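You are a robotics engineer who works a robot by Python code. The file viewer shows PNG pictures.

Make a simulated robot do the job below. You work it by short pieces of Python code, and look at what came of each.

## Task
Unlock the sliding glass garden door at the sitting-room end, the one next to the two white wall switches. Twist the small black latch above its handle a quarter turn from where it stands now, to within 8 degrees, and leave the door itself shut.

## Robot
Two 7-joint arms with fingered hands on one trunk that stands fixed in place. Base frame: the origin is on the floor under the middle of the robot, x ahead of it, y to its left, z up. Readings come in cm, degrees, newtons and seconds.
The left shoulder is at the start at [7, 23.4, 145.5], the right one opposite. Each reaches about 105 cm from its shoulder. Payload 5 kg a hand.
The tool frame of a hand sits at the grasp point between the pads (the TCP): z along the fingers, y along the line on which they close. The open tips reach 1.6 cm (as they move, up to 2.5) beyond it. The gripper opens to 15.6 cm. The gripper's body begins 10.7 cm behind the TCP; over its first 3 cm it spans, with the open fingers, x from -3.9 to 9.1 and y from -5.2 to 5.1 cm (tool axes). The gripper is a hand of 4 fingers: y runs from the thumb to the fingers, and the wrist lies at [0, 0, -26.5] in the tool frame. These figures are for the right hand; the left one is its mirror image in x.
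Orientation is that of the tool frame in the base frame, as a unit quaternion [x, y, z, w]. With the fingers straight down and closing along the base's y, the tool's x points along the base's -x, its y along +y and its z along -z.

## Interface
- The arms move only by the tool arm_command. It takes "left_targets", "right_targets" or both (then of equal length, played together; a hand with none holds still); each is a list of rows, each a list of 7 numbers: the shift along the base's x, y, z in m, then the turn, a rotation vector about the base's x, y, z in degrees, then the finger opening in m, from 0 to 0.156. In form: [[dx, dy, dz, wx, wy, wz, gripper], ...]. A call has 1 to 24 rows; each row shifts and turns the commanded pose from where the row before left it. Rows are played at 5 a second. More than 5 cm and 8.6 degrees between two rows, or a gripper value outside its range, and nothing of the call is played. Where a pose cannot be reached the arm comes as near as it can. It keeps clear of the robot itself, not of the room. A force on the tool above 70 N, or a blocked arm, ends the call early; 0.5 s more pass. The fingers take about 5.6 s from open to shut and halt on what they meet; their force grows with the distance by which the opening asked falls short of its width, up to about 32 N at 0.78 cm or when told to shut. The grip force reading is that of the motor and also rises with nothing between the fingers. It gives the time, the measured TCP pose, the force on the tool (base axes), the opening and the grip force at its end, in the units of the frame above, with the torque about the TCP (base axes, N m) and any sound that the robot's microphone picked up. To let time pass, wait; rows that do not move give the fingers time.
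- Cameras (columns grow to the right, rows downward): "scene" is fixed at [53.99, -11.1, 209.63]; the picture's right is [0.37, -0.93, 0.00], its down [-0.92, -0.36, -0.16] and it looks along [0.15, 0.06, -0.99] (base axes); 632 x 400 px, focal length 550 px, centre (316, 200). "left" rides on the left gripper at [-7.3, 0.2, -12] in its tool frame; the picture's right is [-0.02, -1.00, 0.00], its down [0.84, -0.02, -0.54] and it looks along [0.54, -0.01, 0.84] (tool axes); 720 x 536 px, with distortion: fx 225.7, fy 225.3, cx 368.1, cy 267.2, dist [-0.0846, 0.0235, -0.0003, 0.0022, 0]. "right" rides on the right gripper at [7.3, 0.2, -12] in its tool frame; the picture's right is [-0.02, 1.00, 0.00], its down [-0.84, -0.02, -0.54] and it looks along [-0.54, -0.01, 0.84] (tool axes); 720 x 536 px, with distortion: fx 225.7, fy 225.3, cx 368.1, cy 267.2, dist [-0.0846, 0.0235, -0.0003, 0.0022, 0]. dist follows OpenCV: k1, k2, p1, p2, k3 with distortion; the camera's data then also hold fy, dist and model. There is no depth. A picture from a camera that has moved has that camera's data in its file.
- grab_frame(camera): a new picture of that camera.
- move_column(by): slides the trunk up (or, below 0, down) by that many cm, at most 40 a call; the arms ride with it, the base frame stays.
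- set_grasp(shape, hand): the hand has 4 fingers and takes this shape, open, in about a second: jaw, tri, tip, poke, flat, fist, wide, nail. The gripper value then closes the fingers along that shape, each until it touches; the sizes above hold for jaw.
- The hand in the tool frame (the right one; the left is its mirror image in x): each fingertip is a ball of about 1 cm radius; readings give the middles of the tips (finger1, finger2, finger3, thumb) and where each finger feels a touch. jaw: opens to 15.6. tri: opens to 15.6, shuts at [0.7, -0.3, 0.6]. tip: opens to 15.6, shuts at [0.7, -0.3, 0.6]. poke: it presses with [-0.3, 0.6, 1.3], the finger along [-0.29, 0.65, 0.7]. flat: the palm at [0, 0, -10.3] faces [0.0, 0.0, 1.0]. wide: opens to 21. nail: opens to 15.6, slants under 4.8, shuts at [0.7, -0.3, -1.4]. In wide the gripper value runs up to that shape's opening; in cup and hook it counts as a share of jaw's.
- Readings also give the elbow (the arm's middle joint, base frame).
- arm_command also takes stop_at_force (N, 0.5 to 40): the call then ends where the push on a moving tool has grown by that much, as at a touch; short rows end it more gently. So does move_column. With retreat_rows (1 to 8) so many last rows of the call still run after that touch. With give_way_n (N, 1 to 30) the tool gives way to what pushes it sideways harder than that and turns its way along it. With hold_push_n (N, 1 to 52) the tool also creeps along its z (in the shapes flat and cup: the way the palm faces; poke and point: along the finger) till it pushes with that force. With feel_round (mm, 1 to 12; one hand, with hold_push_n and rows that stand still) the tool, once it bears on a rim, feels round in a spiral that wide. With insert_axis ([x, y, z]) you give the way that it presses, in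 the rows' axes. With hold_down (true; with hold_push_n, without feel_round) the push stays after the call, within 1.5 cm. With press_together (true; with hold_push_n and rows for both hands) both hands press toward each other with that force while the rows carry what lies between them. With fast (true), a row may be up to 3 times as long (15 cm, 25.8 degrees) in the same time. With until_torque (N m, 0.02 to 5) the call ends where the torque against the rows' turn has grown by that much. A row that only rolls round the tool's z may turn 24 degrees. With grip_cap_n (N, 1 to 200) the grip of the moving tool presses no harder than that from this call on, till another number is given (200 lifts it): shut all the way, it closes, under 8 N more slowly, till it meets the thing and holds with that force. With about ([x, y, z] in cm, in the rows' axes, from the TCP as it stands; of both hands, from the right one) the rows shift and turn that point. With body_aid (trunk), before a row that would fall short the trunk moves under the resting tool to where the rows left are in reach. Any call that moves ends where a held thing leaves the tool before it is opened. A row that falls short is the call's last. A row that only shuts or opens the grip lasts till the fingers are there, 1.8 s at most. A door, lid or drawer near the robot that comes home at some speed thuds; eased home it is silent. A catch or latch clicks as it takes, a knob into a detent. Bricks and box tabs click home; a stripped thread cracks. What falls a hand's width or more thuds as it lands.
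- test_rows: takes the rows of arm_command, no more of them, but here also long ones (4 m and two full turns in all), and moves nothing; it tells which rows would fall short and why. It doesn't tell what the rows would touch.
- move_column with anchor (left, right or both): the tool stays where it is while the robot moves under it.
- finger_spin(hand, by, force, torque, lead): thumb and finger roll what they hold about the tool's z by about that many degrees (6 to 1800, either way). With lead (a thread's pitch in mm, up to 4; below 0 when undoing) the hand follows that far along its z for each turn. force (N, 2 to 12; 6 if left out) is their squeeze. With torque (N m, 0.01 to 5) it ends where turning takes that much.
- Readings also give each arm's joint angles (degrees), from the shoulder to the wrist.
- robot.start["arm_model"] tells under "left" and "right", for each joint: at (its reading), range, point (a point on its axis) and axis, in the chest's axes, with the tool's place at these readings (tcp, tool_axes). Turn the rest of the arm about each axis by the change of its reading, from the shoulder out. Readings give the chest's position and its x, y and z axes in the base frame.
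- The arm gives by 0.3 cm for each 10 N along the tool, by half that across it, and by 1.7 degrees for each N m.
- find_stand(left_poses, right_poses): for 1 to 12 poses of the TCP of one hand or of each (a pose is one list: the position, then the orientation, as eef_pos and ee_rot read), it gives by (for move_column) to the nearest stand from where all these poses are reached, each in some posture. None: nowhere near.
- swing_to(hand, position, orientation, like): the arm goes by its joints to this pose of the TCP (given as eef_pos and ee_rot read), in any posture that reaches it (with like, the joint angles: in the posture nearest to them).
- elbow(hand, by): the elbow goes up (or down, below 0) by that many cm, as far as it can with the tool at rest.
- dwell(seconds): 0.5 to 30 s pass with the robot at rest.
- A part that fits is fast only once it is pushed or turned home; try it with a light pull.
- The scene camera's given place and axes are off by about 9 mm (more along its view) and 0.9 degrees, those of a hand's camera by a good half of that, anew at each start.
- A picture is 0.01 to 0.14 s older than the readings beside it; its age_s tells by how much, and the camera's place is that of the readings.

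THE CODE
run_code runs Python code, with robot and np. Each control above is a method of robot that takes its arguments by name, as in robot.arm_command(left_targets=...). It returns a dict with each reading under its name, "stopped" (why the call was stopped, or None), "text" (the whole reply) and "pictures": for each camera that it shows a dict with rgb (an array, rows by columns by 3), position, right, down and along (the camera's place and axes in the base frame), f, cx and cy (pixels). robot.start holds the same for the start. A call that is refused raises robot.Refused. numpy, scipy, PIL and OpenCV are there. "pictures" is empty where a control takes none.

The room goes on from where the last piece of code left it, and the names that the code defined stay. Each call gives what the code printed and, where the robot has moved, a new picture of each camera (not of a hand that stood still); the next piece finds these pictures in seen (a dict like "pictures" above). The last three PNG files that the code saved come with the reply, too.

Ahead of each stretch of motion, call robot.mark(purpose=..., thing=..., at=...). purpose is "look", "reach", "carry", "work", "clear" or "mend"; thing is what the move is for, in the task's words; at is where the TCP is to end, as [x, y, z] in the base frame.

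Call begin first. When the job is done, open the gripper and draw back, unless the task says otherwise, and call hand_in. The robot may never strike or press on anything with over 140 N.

Request:
begin()

```text
The code runs in /workdir/runs/start0.
time_s: 0.0
left_eef_pos: [65.01, 15.68, 138.5]
left_ee_rot: [-0.001, 1.0, 0.0, 0.001]
left_contact_force: [0.3, 0.4, 0.4]
left_wrist_torque: [0.01, 0.0, 0.01]
left_opening: 15.59
left_finger_force: 0.0
left_shape: jaw
left_fingertips: [[-2.25, 8.78, 0.56], [2.21, 8.77, 0.65], [2.24, -8.81, 0.53], [-2.21, -8.82, 0.67]]
left_joint angles: [108.0, 43.7, -91.7, 77.4, -78.6, 102.6, -55.0]
left_elbow: [33.34, 45.29, 154.16]
right_eef_pos: [46.0, -26.91, 138.13]
right_ee_rot: [-0.003, 1.0, 0.002, -0.002]
right_contact_force: [-0.3, 0.6, -0.1]
right_wrist_torque: [-0.04, 0.0, 0.01]
right_opening: 15.59
right_finger_force: 0.0
right_shape: jaw
right_fingertips: [[2.22, 8.69, 0.63], [-2.15, 8.7, 0.58], [-2.2, -8.62, 0.6], [2.19, -8.75, 0.57]]
right_joint angles: [-4.3, 132.0, 17.1, 115.8, -48.3, 81.5, 120.3]
right_elbow: [12.11, -48.86, 169.49]
trunk travel left (down, up): [-84.1, 9.9]
chest position: [0.04, -2.9, 145.82]
chest axes: [[1.0, -0.0002, -0.0002], [0.0002, 0.9998, 0.0197], [0.0002, -0.0197, 0.9998]]
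at 0 s; pictures: scene, right, left
```

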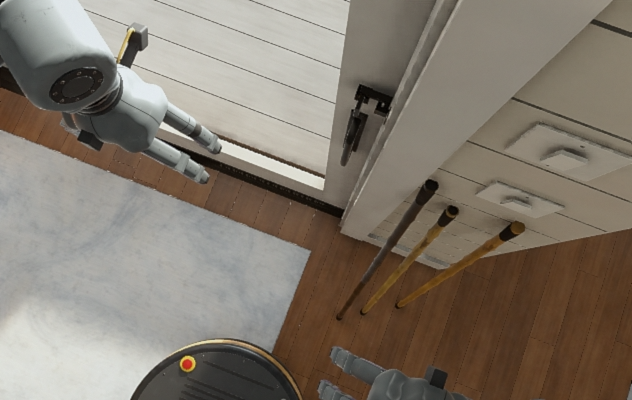

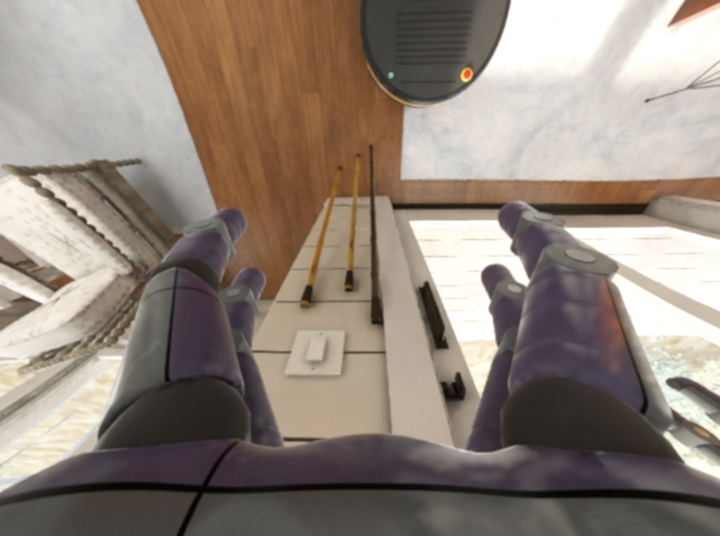

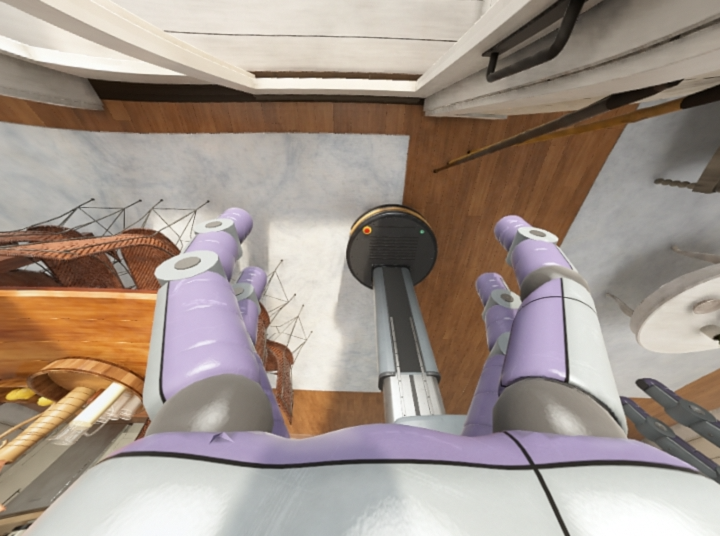

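```python
import cv2, os
from PIL import Image
S=robot.start
print(S.keys())
for k,p in S['pictures'].items():
    print(k,{a:b for a,b in p.items() if a!='rgb'})
print(S['arm_model'])
def crop(p,x0,y0,x1,y1,s,name):
    im=Image.fromarray(np.asarray(p['rgb']).astype(np.uint8)).crop((x0,y0,x1,y1)).resize(((x1-x0)*s,(y1-y0)*s),Image.BICUBIC)
    im.save(name)
P0=S['pictures']
crop(P0['scene'],320,60,420,180,8,'a.png')
crop(P0['right'],400,270,490,420,7,'b.png')
crop(P0['left'],450,0,650,110,5,'c.png')
```

```text
dict_keys(['stopped', 'text', 'time_s', 'left_eef_pos', 'left_ee_rot', 'left_contact_force', 'left_wrist_torque', 'left_opening', 'left_finger_force', 'left_shape', 'left_fingertips', 'left_joint angles', 'left_elbow', 'right_eef_pos', 'right_ee_rot', 'right_contact_force', 'right_wrist_torque', 'right_opening', 'right_finger_force', 'right_shape', 'right_fingertips', 'right_joint angles', 'right_elbow', 'trunk travel left (down, up)', 'chest position', 'chest axes', 'pictures', 'arm_model'])
scene {'position': array([ 53.99, -11.1 , 209.63]), 'right': array([ 0.3656, -0.9308,  0.    ]), 'down': array([-0.9187, -0.3609, -0.1604]), 'along': array([ 0.1493,  0.0586, -0.9871]), 'f': 549.5, 'cx': 316.0, 'cy': 200.0, 'age_s': 0.023}
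right {'position': array([ 38.69, -26.83, 150.1 ]), 'right': array([0.0187, 0.9998, 0.0052]), 'down': array([ 0.8393, -0.0185,  0.5433]), 'along': array([ 0.5434, -0.0058, -0.8395]), 'f': 225.7, 'cx': 368.1, 'cy': 267.2, 'fy': 225.3, 'dist': array([-0.0846,  0.0235, -0.0003,  0.0022,  0.    ]), 'model': 'radial', 'age_s': 0.04}
left {'position': array([ 72.3 ,  15.87, 150.55]), 'right': array([ 0.0253, -0.9997, -0.0023]), 'down': array([-0.8385, -0.0224,  0.5444]), 'along': array([-0.5443, -0.0118, -0.8388]), 'f': 225.7, 'cx': 368.1, 'cy': 267.2, 'fy': 225.3, 'dist': array([-0.0846,  0.0235, -0.0003,  0.0022,  0.    ]), 'model': 'radial', 'age_s': 0.049}
{'left': {'at': [108.03, 43.68, -91.71, 77.38, -78.64, 102.62, -54.99], 'range': [[-66.0, 170.0], [-23.0, 147.0], [-147.0, 147.0], [2.0, 144.0], [-164.0, 164.0], [-115.0, 115.0], [-172.0, 172.0]], 'point': [[6.98, 18.55, -0.58], [6.98, 26.21, -0.73], [14.23, 33.54, 1.49], [33.33, 48.27, 7.32], [45.87, 43.57, 11.1], [64.97, 22.21, 18.22], [64.98, 22.01, 12.73]], 'axis': [[0.0, -0.9998, 0.0197], [-0.3097, 0.0187, 0.9507], [-0.6877, -0.6949, -0.2104], [0.2899, 0.0028, -0.957], [-0.7998, 0.5498, -0.2407], [0.5723, 0.8195, -0.0299], [-0.0017, 0.0377, 0.9993]], 'slides': [False, False, False, False, False, False, False], 'tcp': [65.02, 21.22, -8.22], 'tool_axes': [[-1.0, -0.0018, -0.0016], [-0.0017, 0.9993, -0.0377], [0.0017, -0.0377, -0.9993]]}, 'right': {'at': [-4.25, 132.04, 17.08, 115.82, -48.33, 81.52, 120.26], 'range': [[-66.0, 170.0], [-23.0, 147.0], [-147.0, 147.0], [2.0, 144.0], [-164.0, 164.0], [-115.0, 115.0], [-172.0, 172.0]], 'point': [[6.98, -12.84, 0.04], [6.98, -20.5, 0.19], [7.5, -28.19, 7.38], [11.9, -45.48, 24.63], [24.94, -40.62, 24.57], [45.95, -20.5, 19.54], [45.93, -20.69, 14.04]], 'axis': [[0.0, -0.9998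, 0.0197], [-0.9973, 0.0015, 0.074], [0.0496, -0.7294, 0.6822], [-0.2403, 0.6543, 0.717], [0.8511, 0.4972, -0.1685], [-0.5084, 0.8606, -0.0284], [-0.0039, -0.0353, -0.9994]], 'slides': [False, False, False, False, False, False, False], 'tcp': [45.85, -21.43, -6.91], 'tool_axes': [[-1.0, -0.0051, 0.0041], [-0.0052, 0.9994, -0.0353], [-0.0039, -0.0353, -0.9994]]}}
at 0 s; pictures: a.png, b.png, c.png
```

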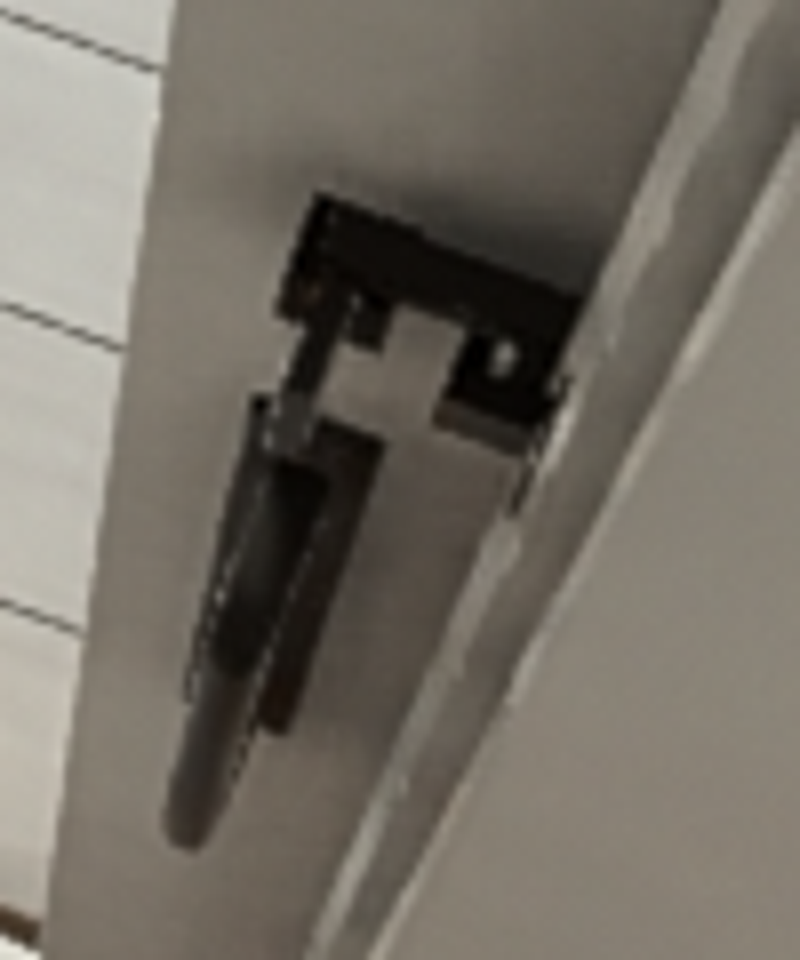

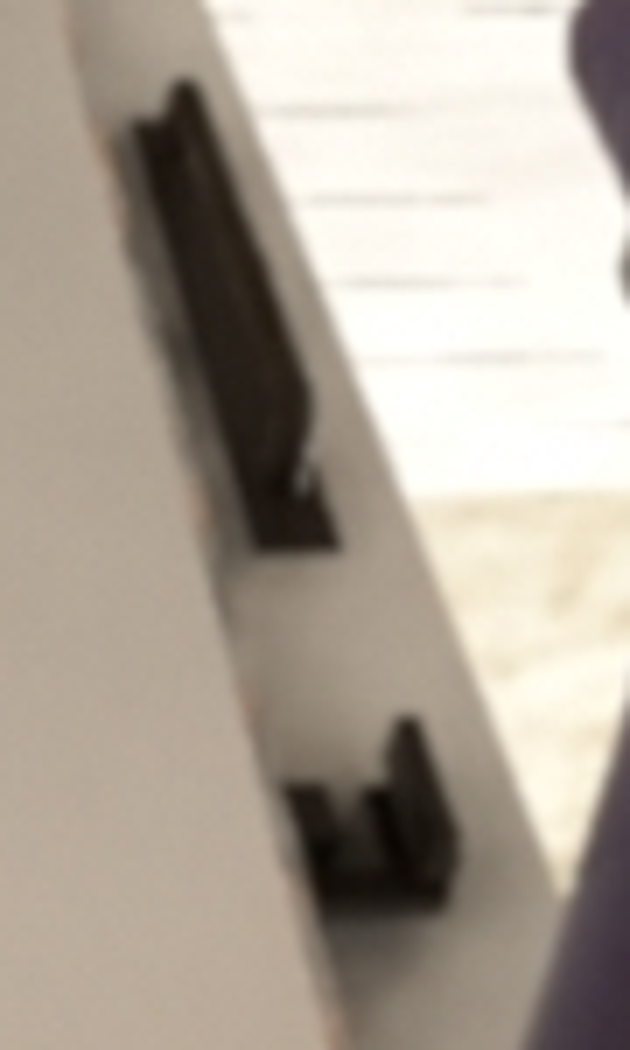

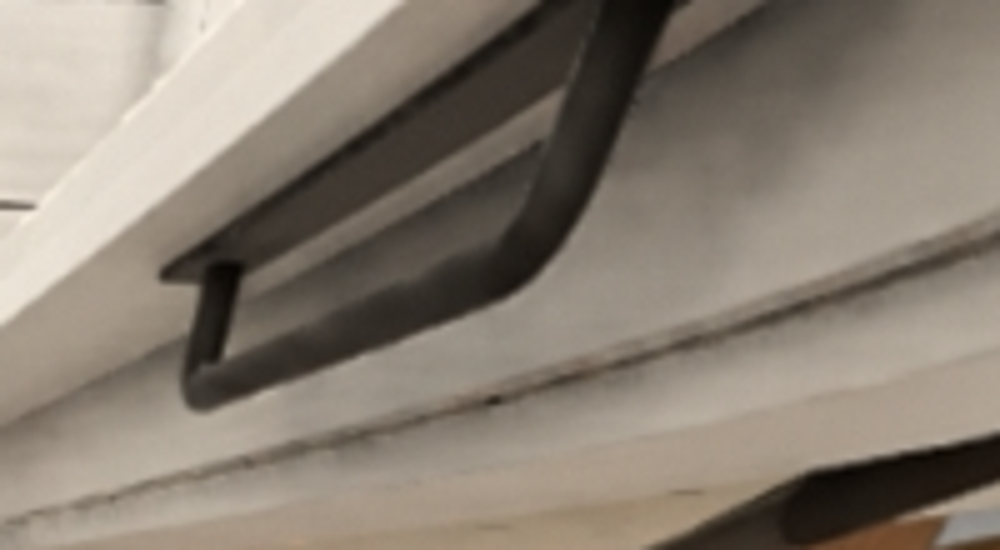

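```python
def avg(cam,n=8):
    ims=[]
    for i in range(n):
        r=robot.grab_frame(camera=cam); p=r['pictures'][cam]; ims.append(p['rgb'].astype(float))
    p=dict(p); p['rgb']=np.mean(ims,0); return p
A={c:avg(c) for c in ['scene','right','left']}
def crop(p,x0,y0,x1,y1,s,name,g=1.0):
    a=255*(np.clip(np.asarray(p['rgb'])/255.,0,1))**g
    im=Image.fromarray(a.astype(np.uint8)).crop((x0,y0,x1,y1)).resize(((x1-x0)*s,(y1-y0)*s),Image.BICUBIC)
    im.save(name); return im
def ray(p,u,v):
    if 'dist' in p:
        K=np.array([[p['f'],0,p['cx']],[0,p['fy'],p['cy']],[0,0,1]])
        x,y=cv2.undistortPointsIter(np.array([[[u,v]]],float),K,np.array(p['dist']),None,None,(3,100,1e-9))[0,0]
    else: x,y=(u-p['cx'])/p['f'],(v-p['cy'])/p['f']
    d=p['along']+x*p['right']+y*p['down']; return np.array(p['position']),d/np.linalg.norm(d)
def proj(p,X):
    X=np.atleast_2d(X).astype(float)-p['position']; c=np.c_[X@p['right'],X@p['down'],X@p['along']]
    K=np.array([[p['f'],0,p['cx']],[0,p.get('fy',p['f']),p['cy']],[0,0,1]])
    return cv2.projectPoints(c,np.zeros(3),np.zeros(3),K,np.array(p.get('dist',np.zeros(5))))[0][:,0]
def tri(*obs):
    M=np.zeros((3,3));b=np.zeros(3);R=[ray(*o) for o in obs]
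    for o,d in R:
        Q=np.eye(3)-np.outer(d,d);M+=Q;b+=Q@o
    X=np.linalg.solve(M,b)
    return X.round(2),[round(float(np.linalg.norm(np.cross(X-o,d))),2) for o,d in R]
def onp(p,u,v,ax,val):
    o,d=ray(p,u,v); return (o+d*(val-o[ax])/d[ax]).round(2)
crop(A['scene'],335,75,405,175,10,'a.png',0.55)
crop(A['right'],425,360,480,415,16,'b.png',0.55)
sc,ri,le=A['scene'],A['right'],A['left']
print('plate top left corner',tri((sc,320+320/8,60+195/8),(ri,400+447/7,270+912/7)))
print('handle plate top L',tri((sc,320+252/8,60+397/8),(ri,400+340/7,270+548/7)))
print('handle plate top R',tri((sc,320+385/8,60+438/8),(ri,400+255/7,270+548/7)))
print('handle plate bot R',tri((sc,320+285/8,60+735/8),(ri,400+135/7,270+125/7)))
print('handle bot',tri((sc,320+185/8,60+845/8),(ri,400+185/7,270+80/7),(le,450+197/5,400/5)))
print('lever bottom',tri((sc,320+290/8,60+450/8),(ri,400+408/7,270+718/7)))
print('floor corner', onp(sc,341,233,2,0),onp(ri,390,196,2,0),onp(le,425,116,2,0))
print('door floor', onp(sc,340,218,2,0),onp(ri,395,204,2,0),onp(le,420,104,2,0))
print('cane1',tri((sc,431,185),(ri,377,322)),'cane2',tri((sc,452,211),(ri,349,290)),'cane3',tri((sc,517,228),(ri,305,304)))
print('switch',tri((sc,537,123),(ri,341,376)))
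```

```text
plate top left corner (array([ 86.57,  -6.81, 127.25]), [0.99, 0.99])
handle plate top L (array([ 86.69,  -6.2 , 114.02]), [0.96, 0.96])
handle plate top R (array([ 86.91,  -9.29, 113.77]), [0.9, 0.9])
handle plate bot R (array([85.98, -9.14, 89.82]), [0.99, 0.99])
handle bot (array([81.22, -8.08, 93.19]), [1.26, 0.85, 0.48])
lever bottom (array([ 82.71,  -7.74, 123.28]), [0.8, 0.8])
floor corner [ 77.28 -12.24   0.  ] [ 79.88 -12.34   0.  ] [ 78.13 -15.86   0.  ]
door floor [82.54 -9.81  0.  ] [85.36 -8.8   0.  ] [ 83.83 -12.23   0.  ]
cane1 (array([ 79.21, -24.48, 111.61]), [0.79, 0.79]) cane2 (array([ 78.7 , -31.87,  99.71]), [0.9, 0.9]) cane3 (array([ 78.61, -43.25, 105.68]), [0.77, 0.77])
switch (array([ 94.79, -35.76, 116.75]), [0.85, 0.85])
at 0 s; pictures: a.png, b.png
```

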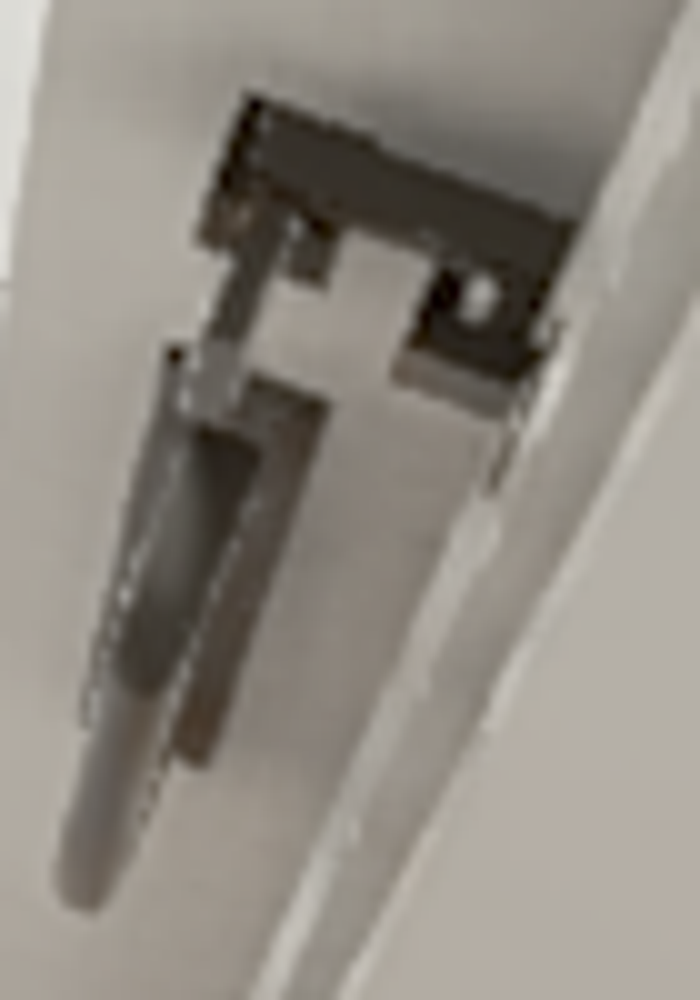

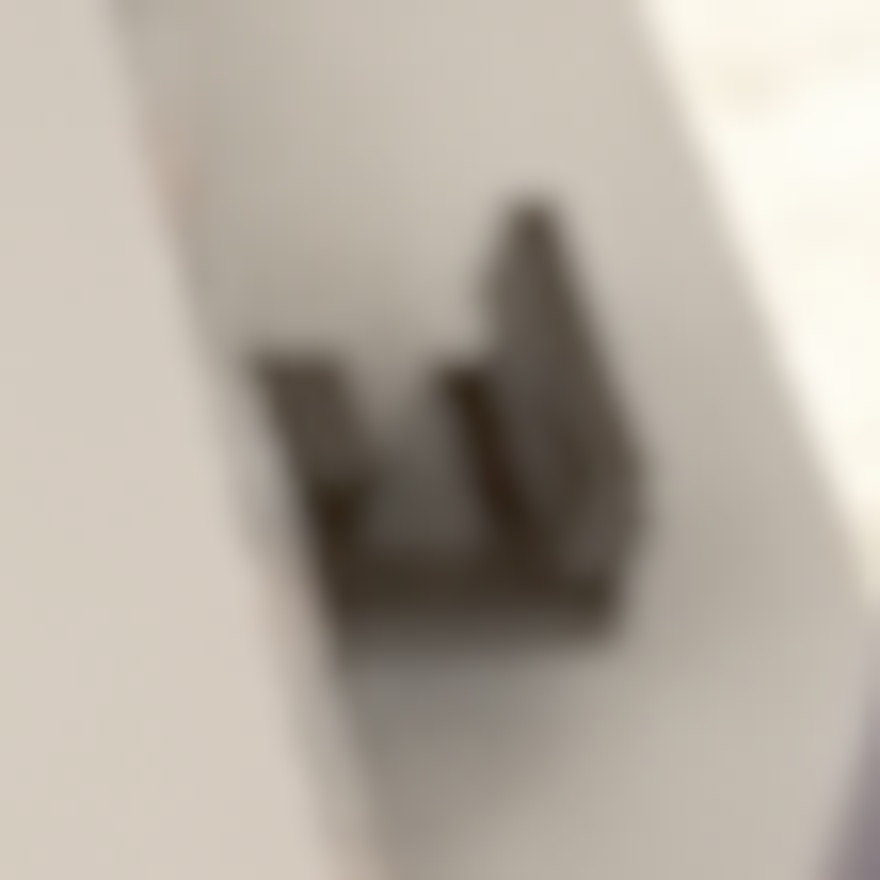

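```python
from scipy.spatial.transform import Rotation as R, Slerp
for uv in [(457.6,372),(464.5,390),(462.5,399.5),(452,382)]:
    print(uv,onp(ri,*uv,0,82.7),onp(ri,*uv,0,86))
print('jamb edge',[onp(ri,u,v,0,80) for u,v in [(390,196),(418,293),(447,417)]])
Rf=R.from_matrix(np.array([[0,0,-1],[0,1,0],[1,0,0]]).T)
print(Rf.as_quat())
def rows_to(p0,q0,p1,R1,g0,g1,n,smooth=True):
    p0=np.array(p0,float);p1=np.array(p1,float)
    w=(R1*R.from_quat(q0).inv()).as_rotvec(degrees=True)
    t=np.linspace(0,1,n+1)
    s=0.5*t+0.5*(3*t**2-2*t**3) if smooth else t
    return [[*((p1-p0)/100*(s[i+1]-s[i])),*(w*(s[i+1]-s[i])),(g0+(g1-g0)*t[i+1])/100] for i in range(n)]
rows=rows_to(S['left_eef_pos'],S['left_ee_rot'],[72,-7.5,125.5],Rf,15.6,15.6,15)
rows=[[float(x) for x in r] for r in rows]
print(robot.test_rows(left_targets=rows+[[0.11,0,0,0,0,0,0.03],[0,0,0,-45,0,0,0.03],[0,0,0,-50,0,0,0.03],[-0.12,0,0,0,0,0,0.03]])['text'])
print(robot.test_rows(left_targets=rows+[[0.11,0,0,0,0,0,0.03],[0,0,0,45,0,0,0.03],[0,0,0,50,0,0,0.03],[-0.12,0,0,0,0,0,0.03]])['text'])
```

```text
(457.6, 372) [ 82.7   -8.7  123.44] [ 86.    -7.35 121.44]
(464.5, 390) [ 82.7   -8.59 127.37] [ 86.    -7.22 125.67]
(462.5, 399.5) [ 82.7  -9.6 129.2] [ 86.    -8.31 127.64]
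(452, 382) [ 82.7  -10.55 125.6 ] [ 86.    -9.33 123.76]
jamb edge [array([ 80.  , -12.3 ,  -0.44]), array([ 80.  , -13.11, 100.34]), array([ 80.  , -14.26, 133.31])]
[0.         0.70710678 0.         0.70710678]
every row is in reach
left fingertips at the last pose, as now bent (base frame): [[71.6, -5.8, 116.4], [71.6, -10.1, 116.8], [71.6, -8.6, 134.3], [71.6, -4.2, 134.0]]
every row is in reach
left fingertips at the last pose, as now bent (base frame): [[71.6, -10.2, 134.0], [71.6, -5.8, 134.3], [71.6, -4.2, 116.8], [71.6, -8.6, 116.4]]
at 0 s; pictures: scene
```

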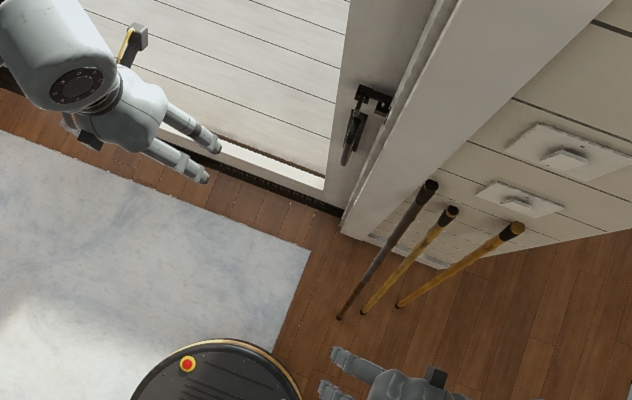

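```python
def F(rows): return [[float(x) for x in r] for r in rows]
def show(r):
    print('stopped:',r['stopped'])
    print('\n'.join(l for l in r['text'].split('\n') if not l.startswith('right_')))
pre=np.array([76,-7.8,125.4])
p0=np.array(S['left_eef_pos']);q0=S['left_ee_rot']
k=0.65
pm=p0+k*(pre-p0); Rm=Slerp([0,1],R.concatenate([R.from_quat(q0),Rf]))(k)
robot.mark(purpose='reach',thing='small black latch above the door handle',at=[83,-7.8,125.4])
r1=robot.arm_command(left_targets=F(rows_to(p0,q0,pm,Rm,15.6,9.0,12)))
show(r1)
L1=avg('left')
print(proj(L1,[83,-7.8,125.4]))
u,v=proj(L1,[84,-8.5,125.4])[0].astype(int)
print(u-50,v-50)
crop(L1,u-50,v-50,u+50,v+50,10,'a.png',0.6)
```

```text
stopped: None
time_s: 2.9
left_eef_pos: [72.14, 0.48, 130.05]
left_ee_rot: [0.0, 0.873, 0.001, 0.488]
left_contact_force: [0.2, 0.3, 0.6]
left_wrist_torque: [-0.01, 0.0, 0.01]
left_opening: 8.95
left_finger_force: 0.0
left_shape: jaw
left_fingertips: [[-2.2, 5.29, 0.7], [2.22, 5.36, 0.7], [2.24, -5.29, 0.67], [-2.23, -5.47, 0.66]]
left_joint angles: [105.2, 38.2, -101.1, 110.3, -137.8, 70.0, -4.7]
left_elbow: [35.63, 42.63, 152.88]
left joints allow a turn about the tool's z of: [200.0, -200.0]
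trunk travel left (down, up): [-84.1, 9.9]
chest position: [-0.05, -2.87, 145.76]
chest axes: [[1.0, 0.0, -0.0002], [0.0, 0.9998, 0.02], [0.0002, -0.02, 0.9998]]
[[447.74486304 188.67321117]]
402 132
at 3 s; pictures: scene, left, a.png
```

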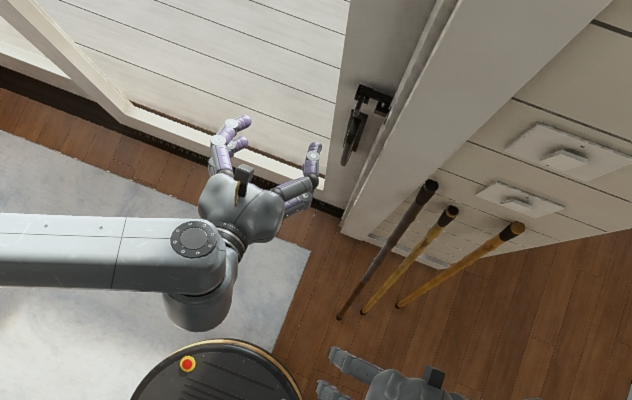

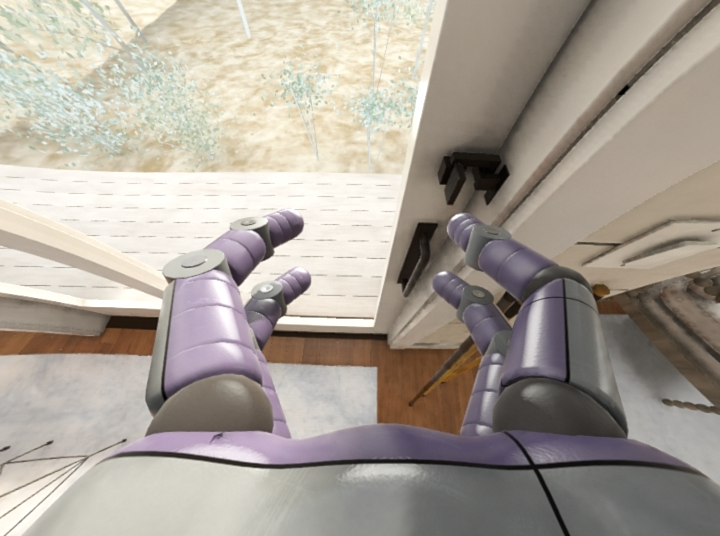

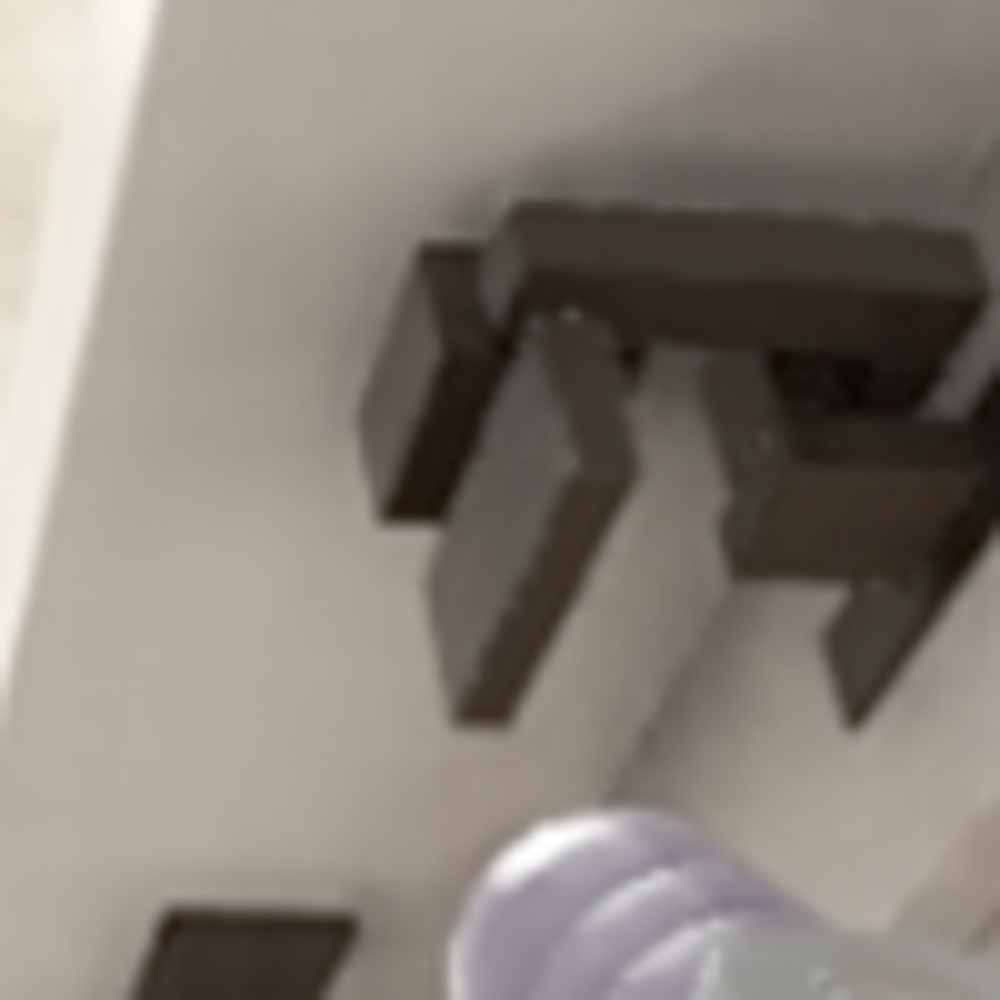

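```python
def c1(X,Y): return (L1,402+X/10-0.5,132+Y/10-0.5)
def cs(X,Y): return (sc,335+X/10-0.5,75+Y/10-0.5)
def cr(X,Y): return (ri,425+X/16-0.5,360+Y/16-0.5)
print('fin front bottom',tri(c1(482,727),cr(530,195)),tri(c1(482,727),cs(200,415)))
print('fin front top',tri(c1(610,470),cr(625,490)),tri(c1(610,470),cs(220,343)))
print('handle plate TL',tri(c1(165,908),(ri,400+340/7-.5,270+548/7-.5)),tri(c1(165,908),cs(168,345)))
print('handle plate TR',tri(c1(360,915),(ri,400+255/7-.5,270+548/7-.5)),tri(c1(360,915),cs(332,402)))
print('hook TL back',tri(c1(515,203),cr(615,645)),tri(c1(515,203),cs(260,100)))
print('handle plate BL',tri((L1,397.5,283),(le,450+160/5,275/5)))
print('floor corner',tri((L1,391,349),(le,425,116),(ri,390,196)), onp(L1,391,349,2,0))
for xf in [81,82,83]:
    print(xf,[onp(*c1(*a),0,xf) for a in [(455,727),(510,727),(582,470),(637,470)]])
crop(L1,370,200,470,360,6,'a.png',0.7)
crop(L1,420,100,620,260,5,'b.png',0.7)
```

```text
fin front bottom (array([ 82.73,  -8.66, 123.35]), [0.0, 0.0]) (array([ 81.11,  -7.24, 125.67]), [0.52, 0.52])
fin front top (array([ 82.75,  -8.69, 127.22]), [0.13, 0.13]) (array([ 81.26,  -7.31, 128.84]), [0.54, 0.54])
handle plate TL (array([ 86.84,  -7.34, 114.27]), [0.11, 0.11]) (array([ 84.57,  -5.96, 118.03]), [0.58, 0.58])
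handle plate TR (array([ 86.88, -10.42, 114.15]), [0.14, 0.14]) (array([ 84.79,  -8.86, 117.69]), [0.49, 0.49])
hook TL back (array([ 86.14,  -8.16, 127.56]), [0.07, 0.07]) (array([ 84.97,  -6.79, 128.87]), [0.84, 0.84])
handle plate BL (array([86.35, -7.4 , 89.65]), [0.25, 0.25])
floor corner (array([ 77.69, -13.87,  10.14]), [0.89, 0.15, 0.8]) [ 79.21 -15.75   0.  ]
81 [array([ 81.  ,  -7.47, 125.26]), array([ 81.  ,  -8.02, 125.29]), array([ 81.  ,  -7.5 , 128.62]), array([ 81.  ,  -7.98, 128.65])]
82 [array([ 82.  ,  -7.98, 124.15]), array([ 82.  ,  -8.57, 124.18]), array([ 82.  ,  -8.02, 127.72]), array([ 82.  ,  -8.53, 127.75])]
83 [array([ 83.  ,  -8.5 , 123.03]), array([ 83.  ,  -9.13, 123.07]), array([ 83.  ,  -8.54, 126.82]), array([ 83.  ,  -9.08, 126.86])]
at 3 s; pictures: a.png, b.png
```

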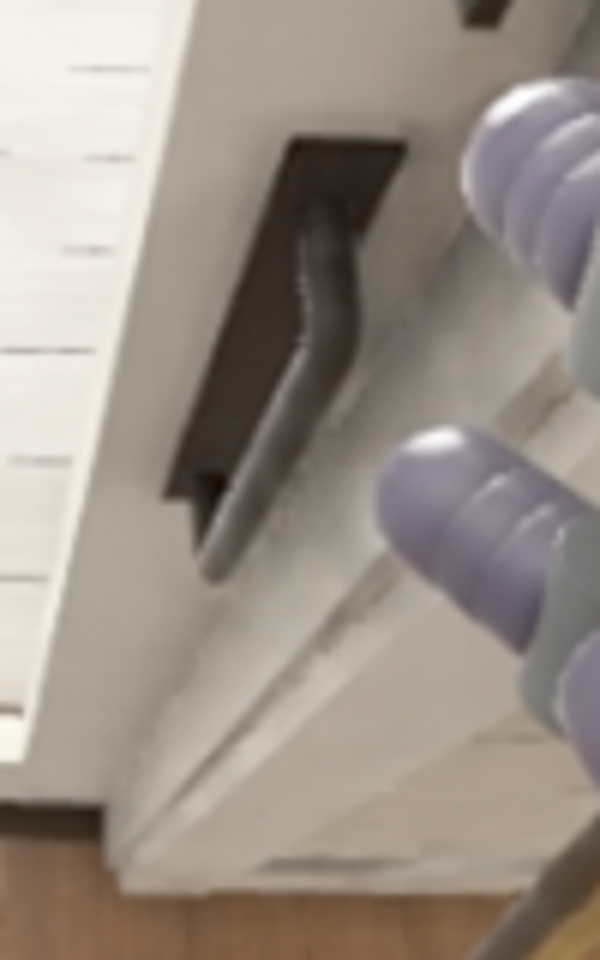

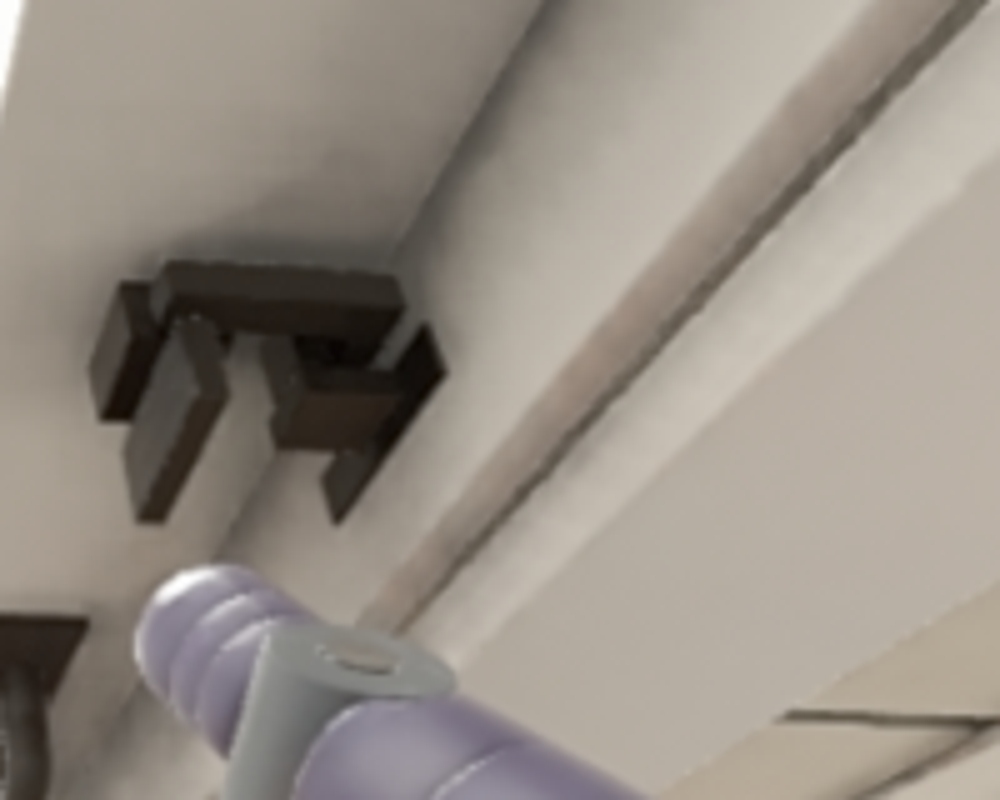

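```python
def cb(X,Y): return (L1,420+X/5-0.5,100+Y/5-0.5)
print('door/jamb corner',[onp(*cb(*a),0,87) for a in [(400,245),(545,5),(230,540)]])
print('fin left face',[onp(*c1(*a),1,-8.37) for a in [(455,727),(425,590),(582,470),(535,325)]])
for yj in [-14,-14.5,-15]:
    print(yj,'keeper plate',[onp(*cb(*a),1,yj) for a in [(428,322),(446,372),(338,525),(320,478)]])
    print('   jamb lines',[onp(*cb(*a),1,yj) for a in [(600,325),(600,385),(600,410),(600,510)]])
print('keeper front',[onp(*c1(*a),0,84.6) for a in [(795,462),(738,575),(975,465),(915,580)]])
print('base block',[onp(*c1(*a),0,87) for a in [(422,245),(358,415)]])
# jamb front edge: plane from the right camera, ray from the left one
def plane(p,a,b):
    o,d1=ray(p,*a);_,d2=ray(p,*b);n=np.cross(d1,d2);return o,n/np.linalg.norm(n)
def hit(pl,ob):
    o,d=ray(*ob);return (o+d*((pl[0]-o)@pl[1])/(d@pl[1])).round(2)
pl=plane(ri,(400+70/7-.5,270+30/7-.5),(400+345/7-.5,270+1040/7-.5))
print([hit(pl,cb(*a)) for a in [(600,325),(600,385),(600,410),(600,510)]])
# finger joints
Rt=R.from_quat(r1['left_ee_rot']);pt=np.array(r1['left_eef_pos'])
def ontool(p,u,v,Rt,pt,x):
    o,d=ray(p,u,v);o=Rt.inv().apply(o-pt);d=Rt.inv().apply(d);return (o+d*(x-o[0])/d[0]).round(2)
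print('joints',[ontool(L1,u,v,Rt,pt,-3.4) for u,v in [(490,232),(250,222),(194,262),(560,275)]])
print('tips',proj(L1,Rt.apply(r1['left_fingertips'])+pt))
im=crop(L1,250,195,500,305,4,'a.png')
from PIL import ImageDraw
d=ImageDraw.Draw(im)
for u,v in proj(L1,Rt.apply(r1['left_fingertips'])+pt):
    x,y=(u+.5-250)*4,(v+.5-195)*4; d.ellipse([x-3,y-3,x+3,y+3],fill='red')
im.save('a.png')
s1=avg('scene');crop(s1,190,70,420,260,4,'b.png',0.8)
```

```text
door/jamb corner [array([ 87.  , -13.32, 127.57]), array([ 87.  , -13.38, 132.37]), array([ 87.  , -13.43, 118.04])]
fin left face [array([ 82.75,  -8.37, 123.31]), array([ 84.91,  -8.37, 123.21]), array([ 82.68,  -8.37, 127.11]), array([ 84.99,  -8.37, 126.91])]
-14 keeper plate [array([ 85.62, -14.  , 126.77]), array([ 84.15, -14.  , 126.74]), array([ 84.15, -14.  , 122.  ]), array([ 85.81, -14.  , 121.84])]
   jamb lines [array([ 81.49, -14.  , 130.16]), array([ 80.56, -14.  , 129.7 ]), array([ 80.18, -14.  , 129.51]), array([ 78.63, -14.  , 128.76])]
-14.5 keeper plate [array([ 86.31, -14.5 , 126.23]), array([ 84.79, -14.5 , 126.19]), array([ 84.79, -14.5 , 121.29]), array([ 86.51, -14.5 , 121.13])]
   jamb lines [array([ 82.04, -14.5 , 129.74]), array([ 81.08, -14.5 , 129.26]), array([ 80.68, -14.5 , 129.06]), array([ 79.08, -14.5 , 128.28])]
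-15 keeper plate [array([ 87.  , -15.  , 125.69]), array([ 85.44, -15.  , 125.65]), array([ 85.43, -15.  , 120.59]), array([ 87.21, -15.  , 120.42])]
   jamb lines [array([ 82.59, -15.  , 129.31]), array([ 81.6 , -15.  , 128.82]), array([ 81.19, -15.  , 128.61]), array([ 79.54, -15.  , 127.81])]
keeper front [array([ 84.6 , -11.63, 125.64]), array([ 84.6 , -11.73, 123.98]), array([ 84.6 , -13.61, 125.74]), array([ 84.6 , -13.81, 124.04])]
base block [array([ 87.  ,  -7.68, 126.27]), array([ 87.  ,  -7.65, 123.9 ])]
[array([ 81.12, -13.66, 130.45]), array([ 80.43, -13.87, 129.81]), array([ 80.14, -13.96, 129.54]), array([ 78.94, -14.34, 128.44])]
joints [array([-3.4 , -5.27, -3.33]), array([-3.4 ,  5.31, -2.84]), array([-3.4 ,  5.64, -6.28]), array([-3.4 , -6.1 , -6.57])]
tips [[280.83801329 218.86311031]
 [290.96223643 278.0279349 ]
 [440.51956281 281.79119654]
 [457.80235477 222.87746193]]
at 3 s; pictures: a.png, b.png
```

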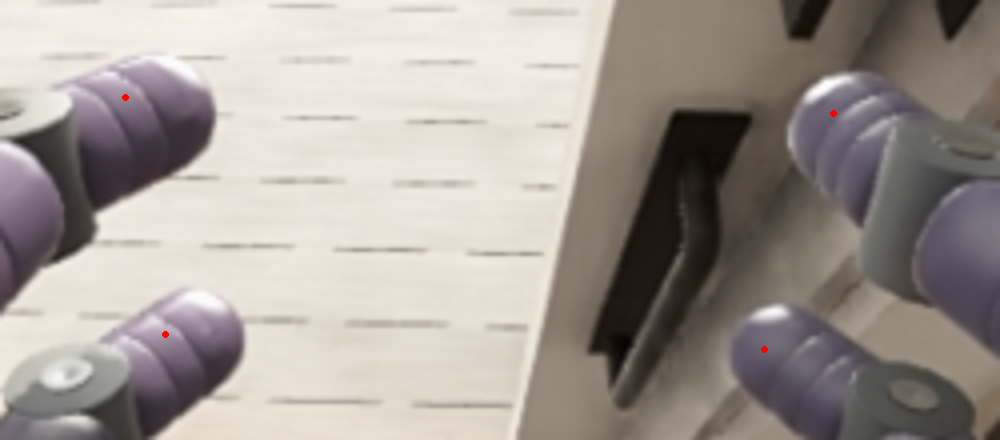

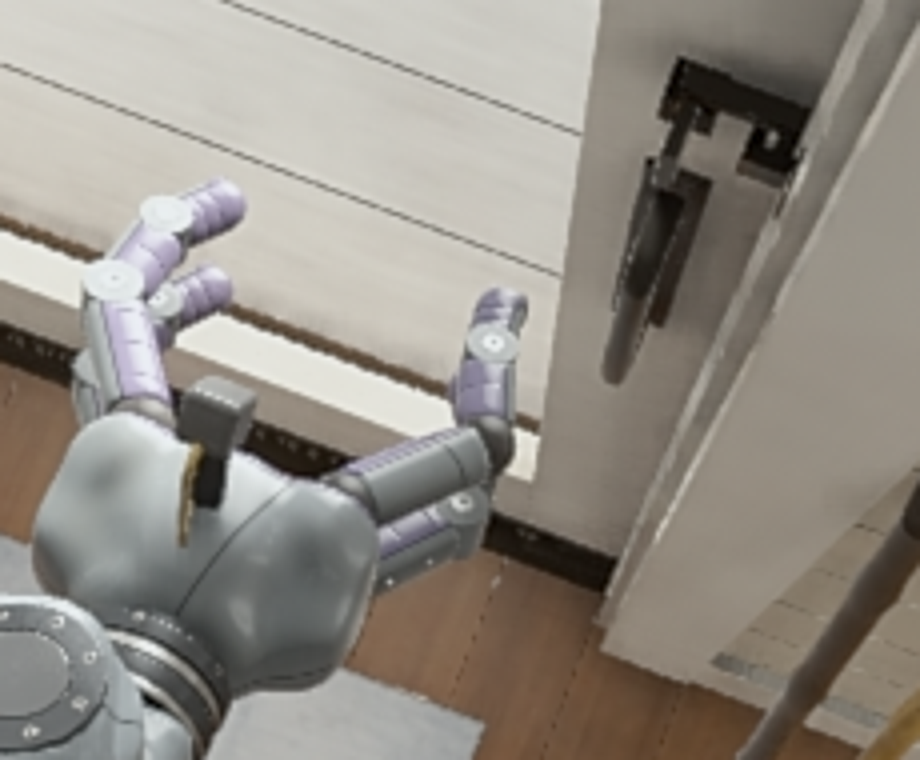

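```python
def cS(X,Y): return (s1,190+X/4-0.5,70+Y/4-0.5)
for nm,(X,Y),x in [('Ltip',(220,203),-2.2),('Ldist',(167,214),-3.1),('Lmid',(113,280),-3.2),('Lbase',(143,425),-2.2),('Rtip',(499,312),-2.2),('Rdist',(492,343),-3.1),('Rmid',(485,450),-2.2),('Rbase',(340,500),-2.2)]:
    print(nm,ontool(*cS(X,Y),Rt,pt,x))
def tipsheet(p,r,name,s=12,h=20):
    Rt=R.from_quat(r['left_ee_rot']);pt=np.array(r['left_eef_pos'])
    uv=proj(p,Rt.apply(r['left_fingertips'])+pt)
    W=Image.new('RGB',(4*h*s,4*h*s));org=[]
    for i,(u,v) in enumerate(uv):
        x0,y0=int(u)-h+4,int(v)-h;org.append((x0,y0))
        im=crop(p,x0,y0,x0+2*h,y0+2*h,s,'/tmp/t.jpg')
        d=ImageDraw.Draw(im);x,y=(u+.5-x0)*s,(v+.5-y0)*s; d.ellipse([x-3,y-3,x+3,y+3],fill='red')
        W.paste(im,([0,0,1,1][i]*2*h*s,[0,1,1,0][i]*2*h*s))
    W.save(name);return org
print(tipsheet(le,S,'a.png'));print(tipsheet(L1,r1,'b.png'))
```

```text
Ltip [-2.2   7.07 -0.48]
Ldist [-3.1   8.19 -2.86]
Lmid [-3.2   8.44 -6.85]
Lbase [ -2.2    5.13 -11.54]
Rtip [-2.2  -3.93 -0.61]
Rdist [-3.1  -4.31 -3.08]
Rmid [-2.2  -5.59 -7.1 ]
Rbase [ -2.2   -1.92 -11.48]
[(209, 201), (229, 259), (474, 265), (496, 207)]
[(264, 198), (274, 258), (424, 261), (441, 202)]
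at 3 s; pictures: a.png, b.png
```

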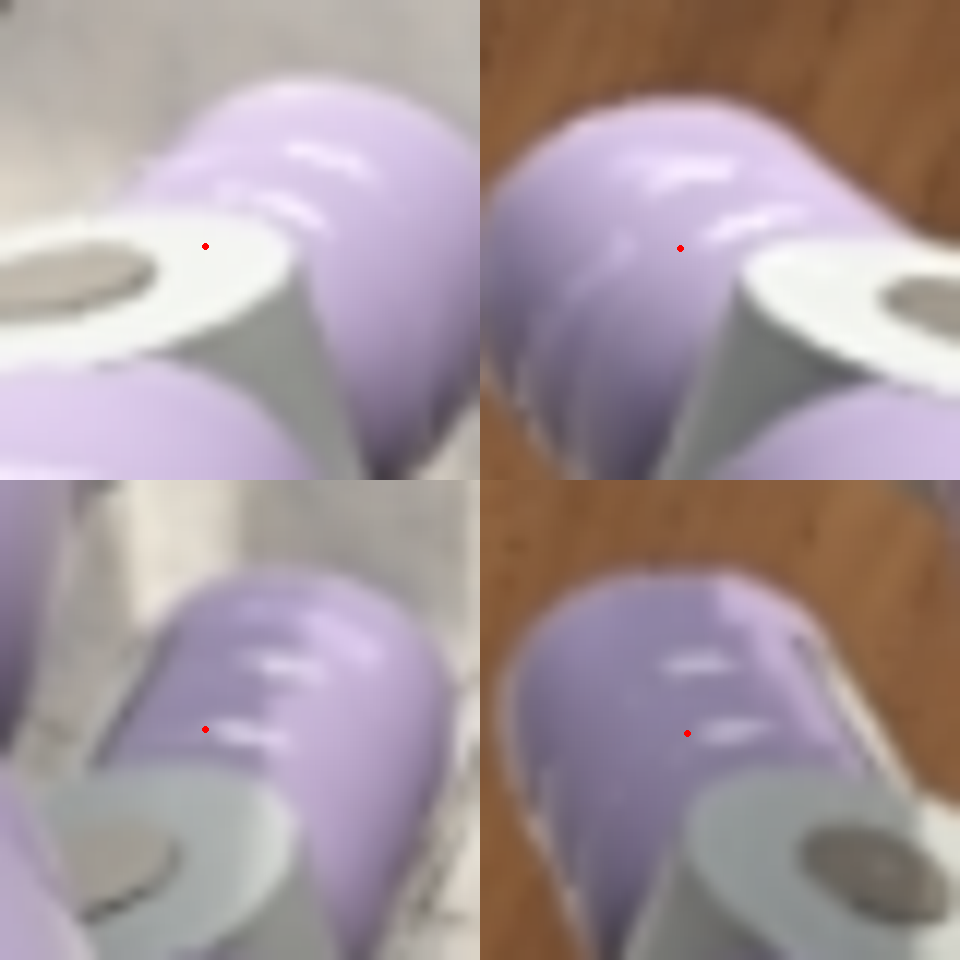

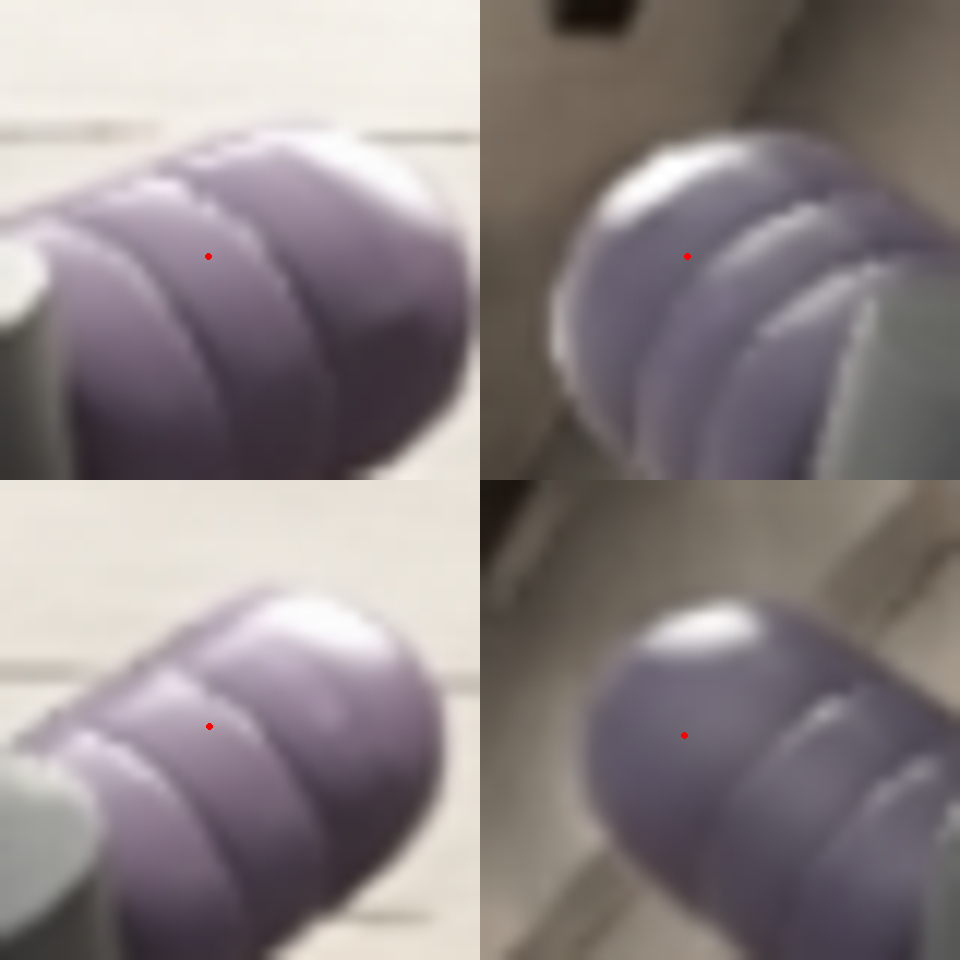

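```python
from scipy.optimize import least_squares
tipobs=[]
for r,org,c in [(S,[(209,201),(229,259),(474,265),(496,207)],[(315,255),(303,235),(182,243),(180,280)]),(r1,[(264,198),(274,258),(424,261),(441,202)],[(295,303),(295,258),(255,267),(255,312)])]:
    for t,o,cc in zip(r['left_fingertips'],org,c): tipobs.append((np.array(t),np.array(o)+np.array(cc)/12-0.5))
def corr(p,e):
    M=np.c_[p['right'],p['down'],p['along']];q=dict(p)
    q['position']=p['position']+M@e[:3];M2=M@R.from_rotvec(e[3:6],degrees=True).as_matrix()
    q['right'],q['down'],q['along']=M2.T;return q
def tipres(e):
    q=corr(L1,e);return np.concatenate([(proj(q,Rt.apply(t)+pt)[0]-uv)/1.0 for t,uv in tipobs])
sol=least_squares(lambda e:np.r_[tipres(e),e[:3]/0.4,e[3:]/0.4],np.zeros(6));eL=sol.x
print(eL.round(2),tipres(eL).round(1))
L1c=corr(L1,eL)
print(tri((L1c,*c1(482,727)[1:]),cr(530,195)),tri((L1c,*c1(610,470)[1:]),cr(625,490)))
print(tri((L1c,*c1(482,727)[1:]),cs(200,415)),tri((L1c,*c1(610,470)[1:]),cs(220,343)))
Rg=R.from_euler('z',-15,degrees=True)*Rf
zg=Rg.apply([0,0,1]);print(zg)
G=np.array([83.7,-8.6,125.3])-0.6*zg
pre=G-5*zg;print(G,pre)
rows=F(rows_to(r1['left_eef_pos'],r1['left_ee_rot'],pre,Rg,9,2.6,12))
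print(robot.test_rows(left_targets=rows+F([[*(zg*.05),0,0,0,0.026]]+[[0,0,0,-15,0,0,0.026]]*6+[[-.1,0,-.027,0,0,0,0.026]]))['text'])
```

```text
[-0.36 -0.19 -0.49 -0.21 -0.01 -0.14] [ 0.1  0.1 -1.   0.3  1.4  0.6  0.4 -0.7  1.5 -0.3  0.1  0.3 -1.5  0.5
 -1.1 -0.7]
(array([ 83.14,  -8.53, 123.17]), [0.06, 0.06]) (array([ 83.18,  -8.56, 127.1 ]), [0.03, 0.03])
(array([ 81.2 ,  -7.13, 125.78]), [0.35, 0.35]) (array([ 81.32,  -7.18, 129.04]), [0.36, 0.36])
[ 9.65925826e-01 -2.58819045e-01  5.55111512e-17]
[ 83.1204445   -8.44470857 125.3       ] [ 78.29081537  -7.15061335 125.3       ]
left hand would fall short: row 11, 12, 13, 14, 15, 16, 17, 18, 19 (row 11: joint 3, 5 at its end (1 is at the shoulder); short by 0.6 cm and 2.0 degrees; another posture of the arm reaches the last pose; with body_aid the robot looks for a place from which the rows are in reach)
left fingertips at the last pose, as now bent (base frame): [[75.2, -6.0, 117.5], [75.2, -10.4, 117.5], [72.4, -10.4, 127.8], [72.4, -6.0, 128.0]]
at 3 s; pictures: scene
```

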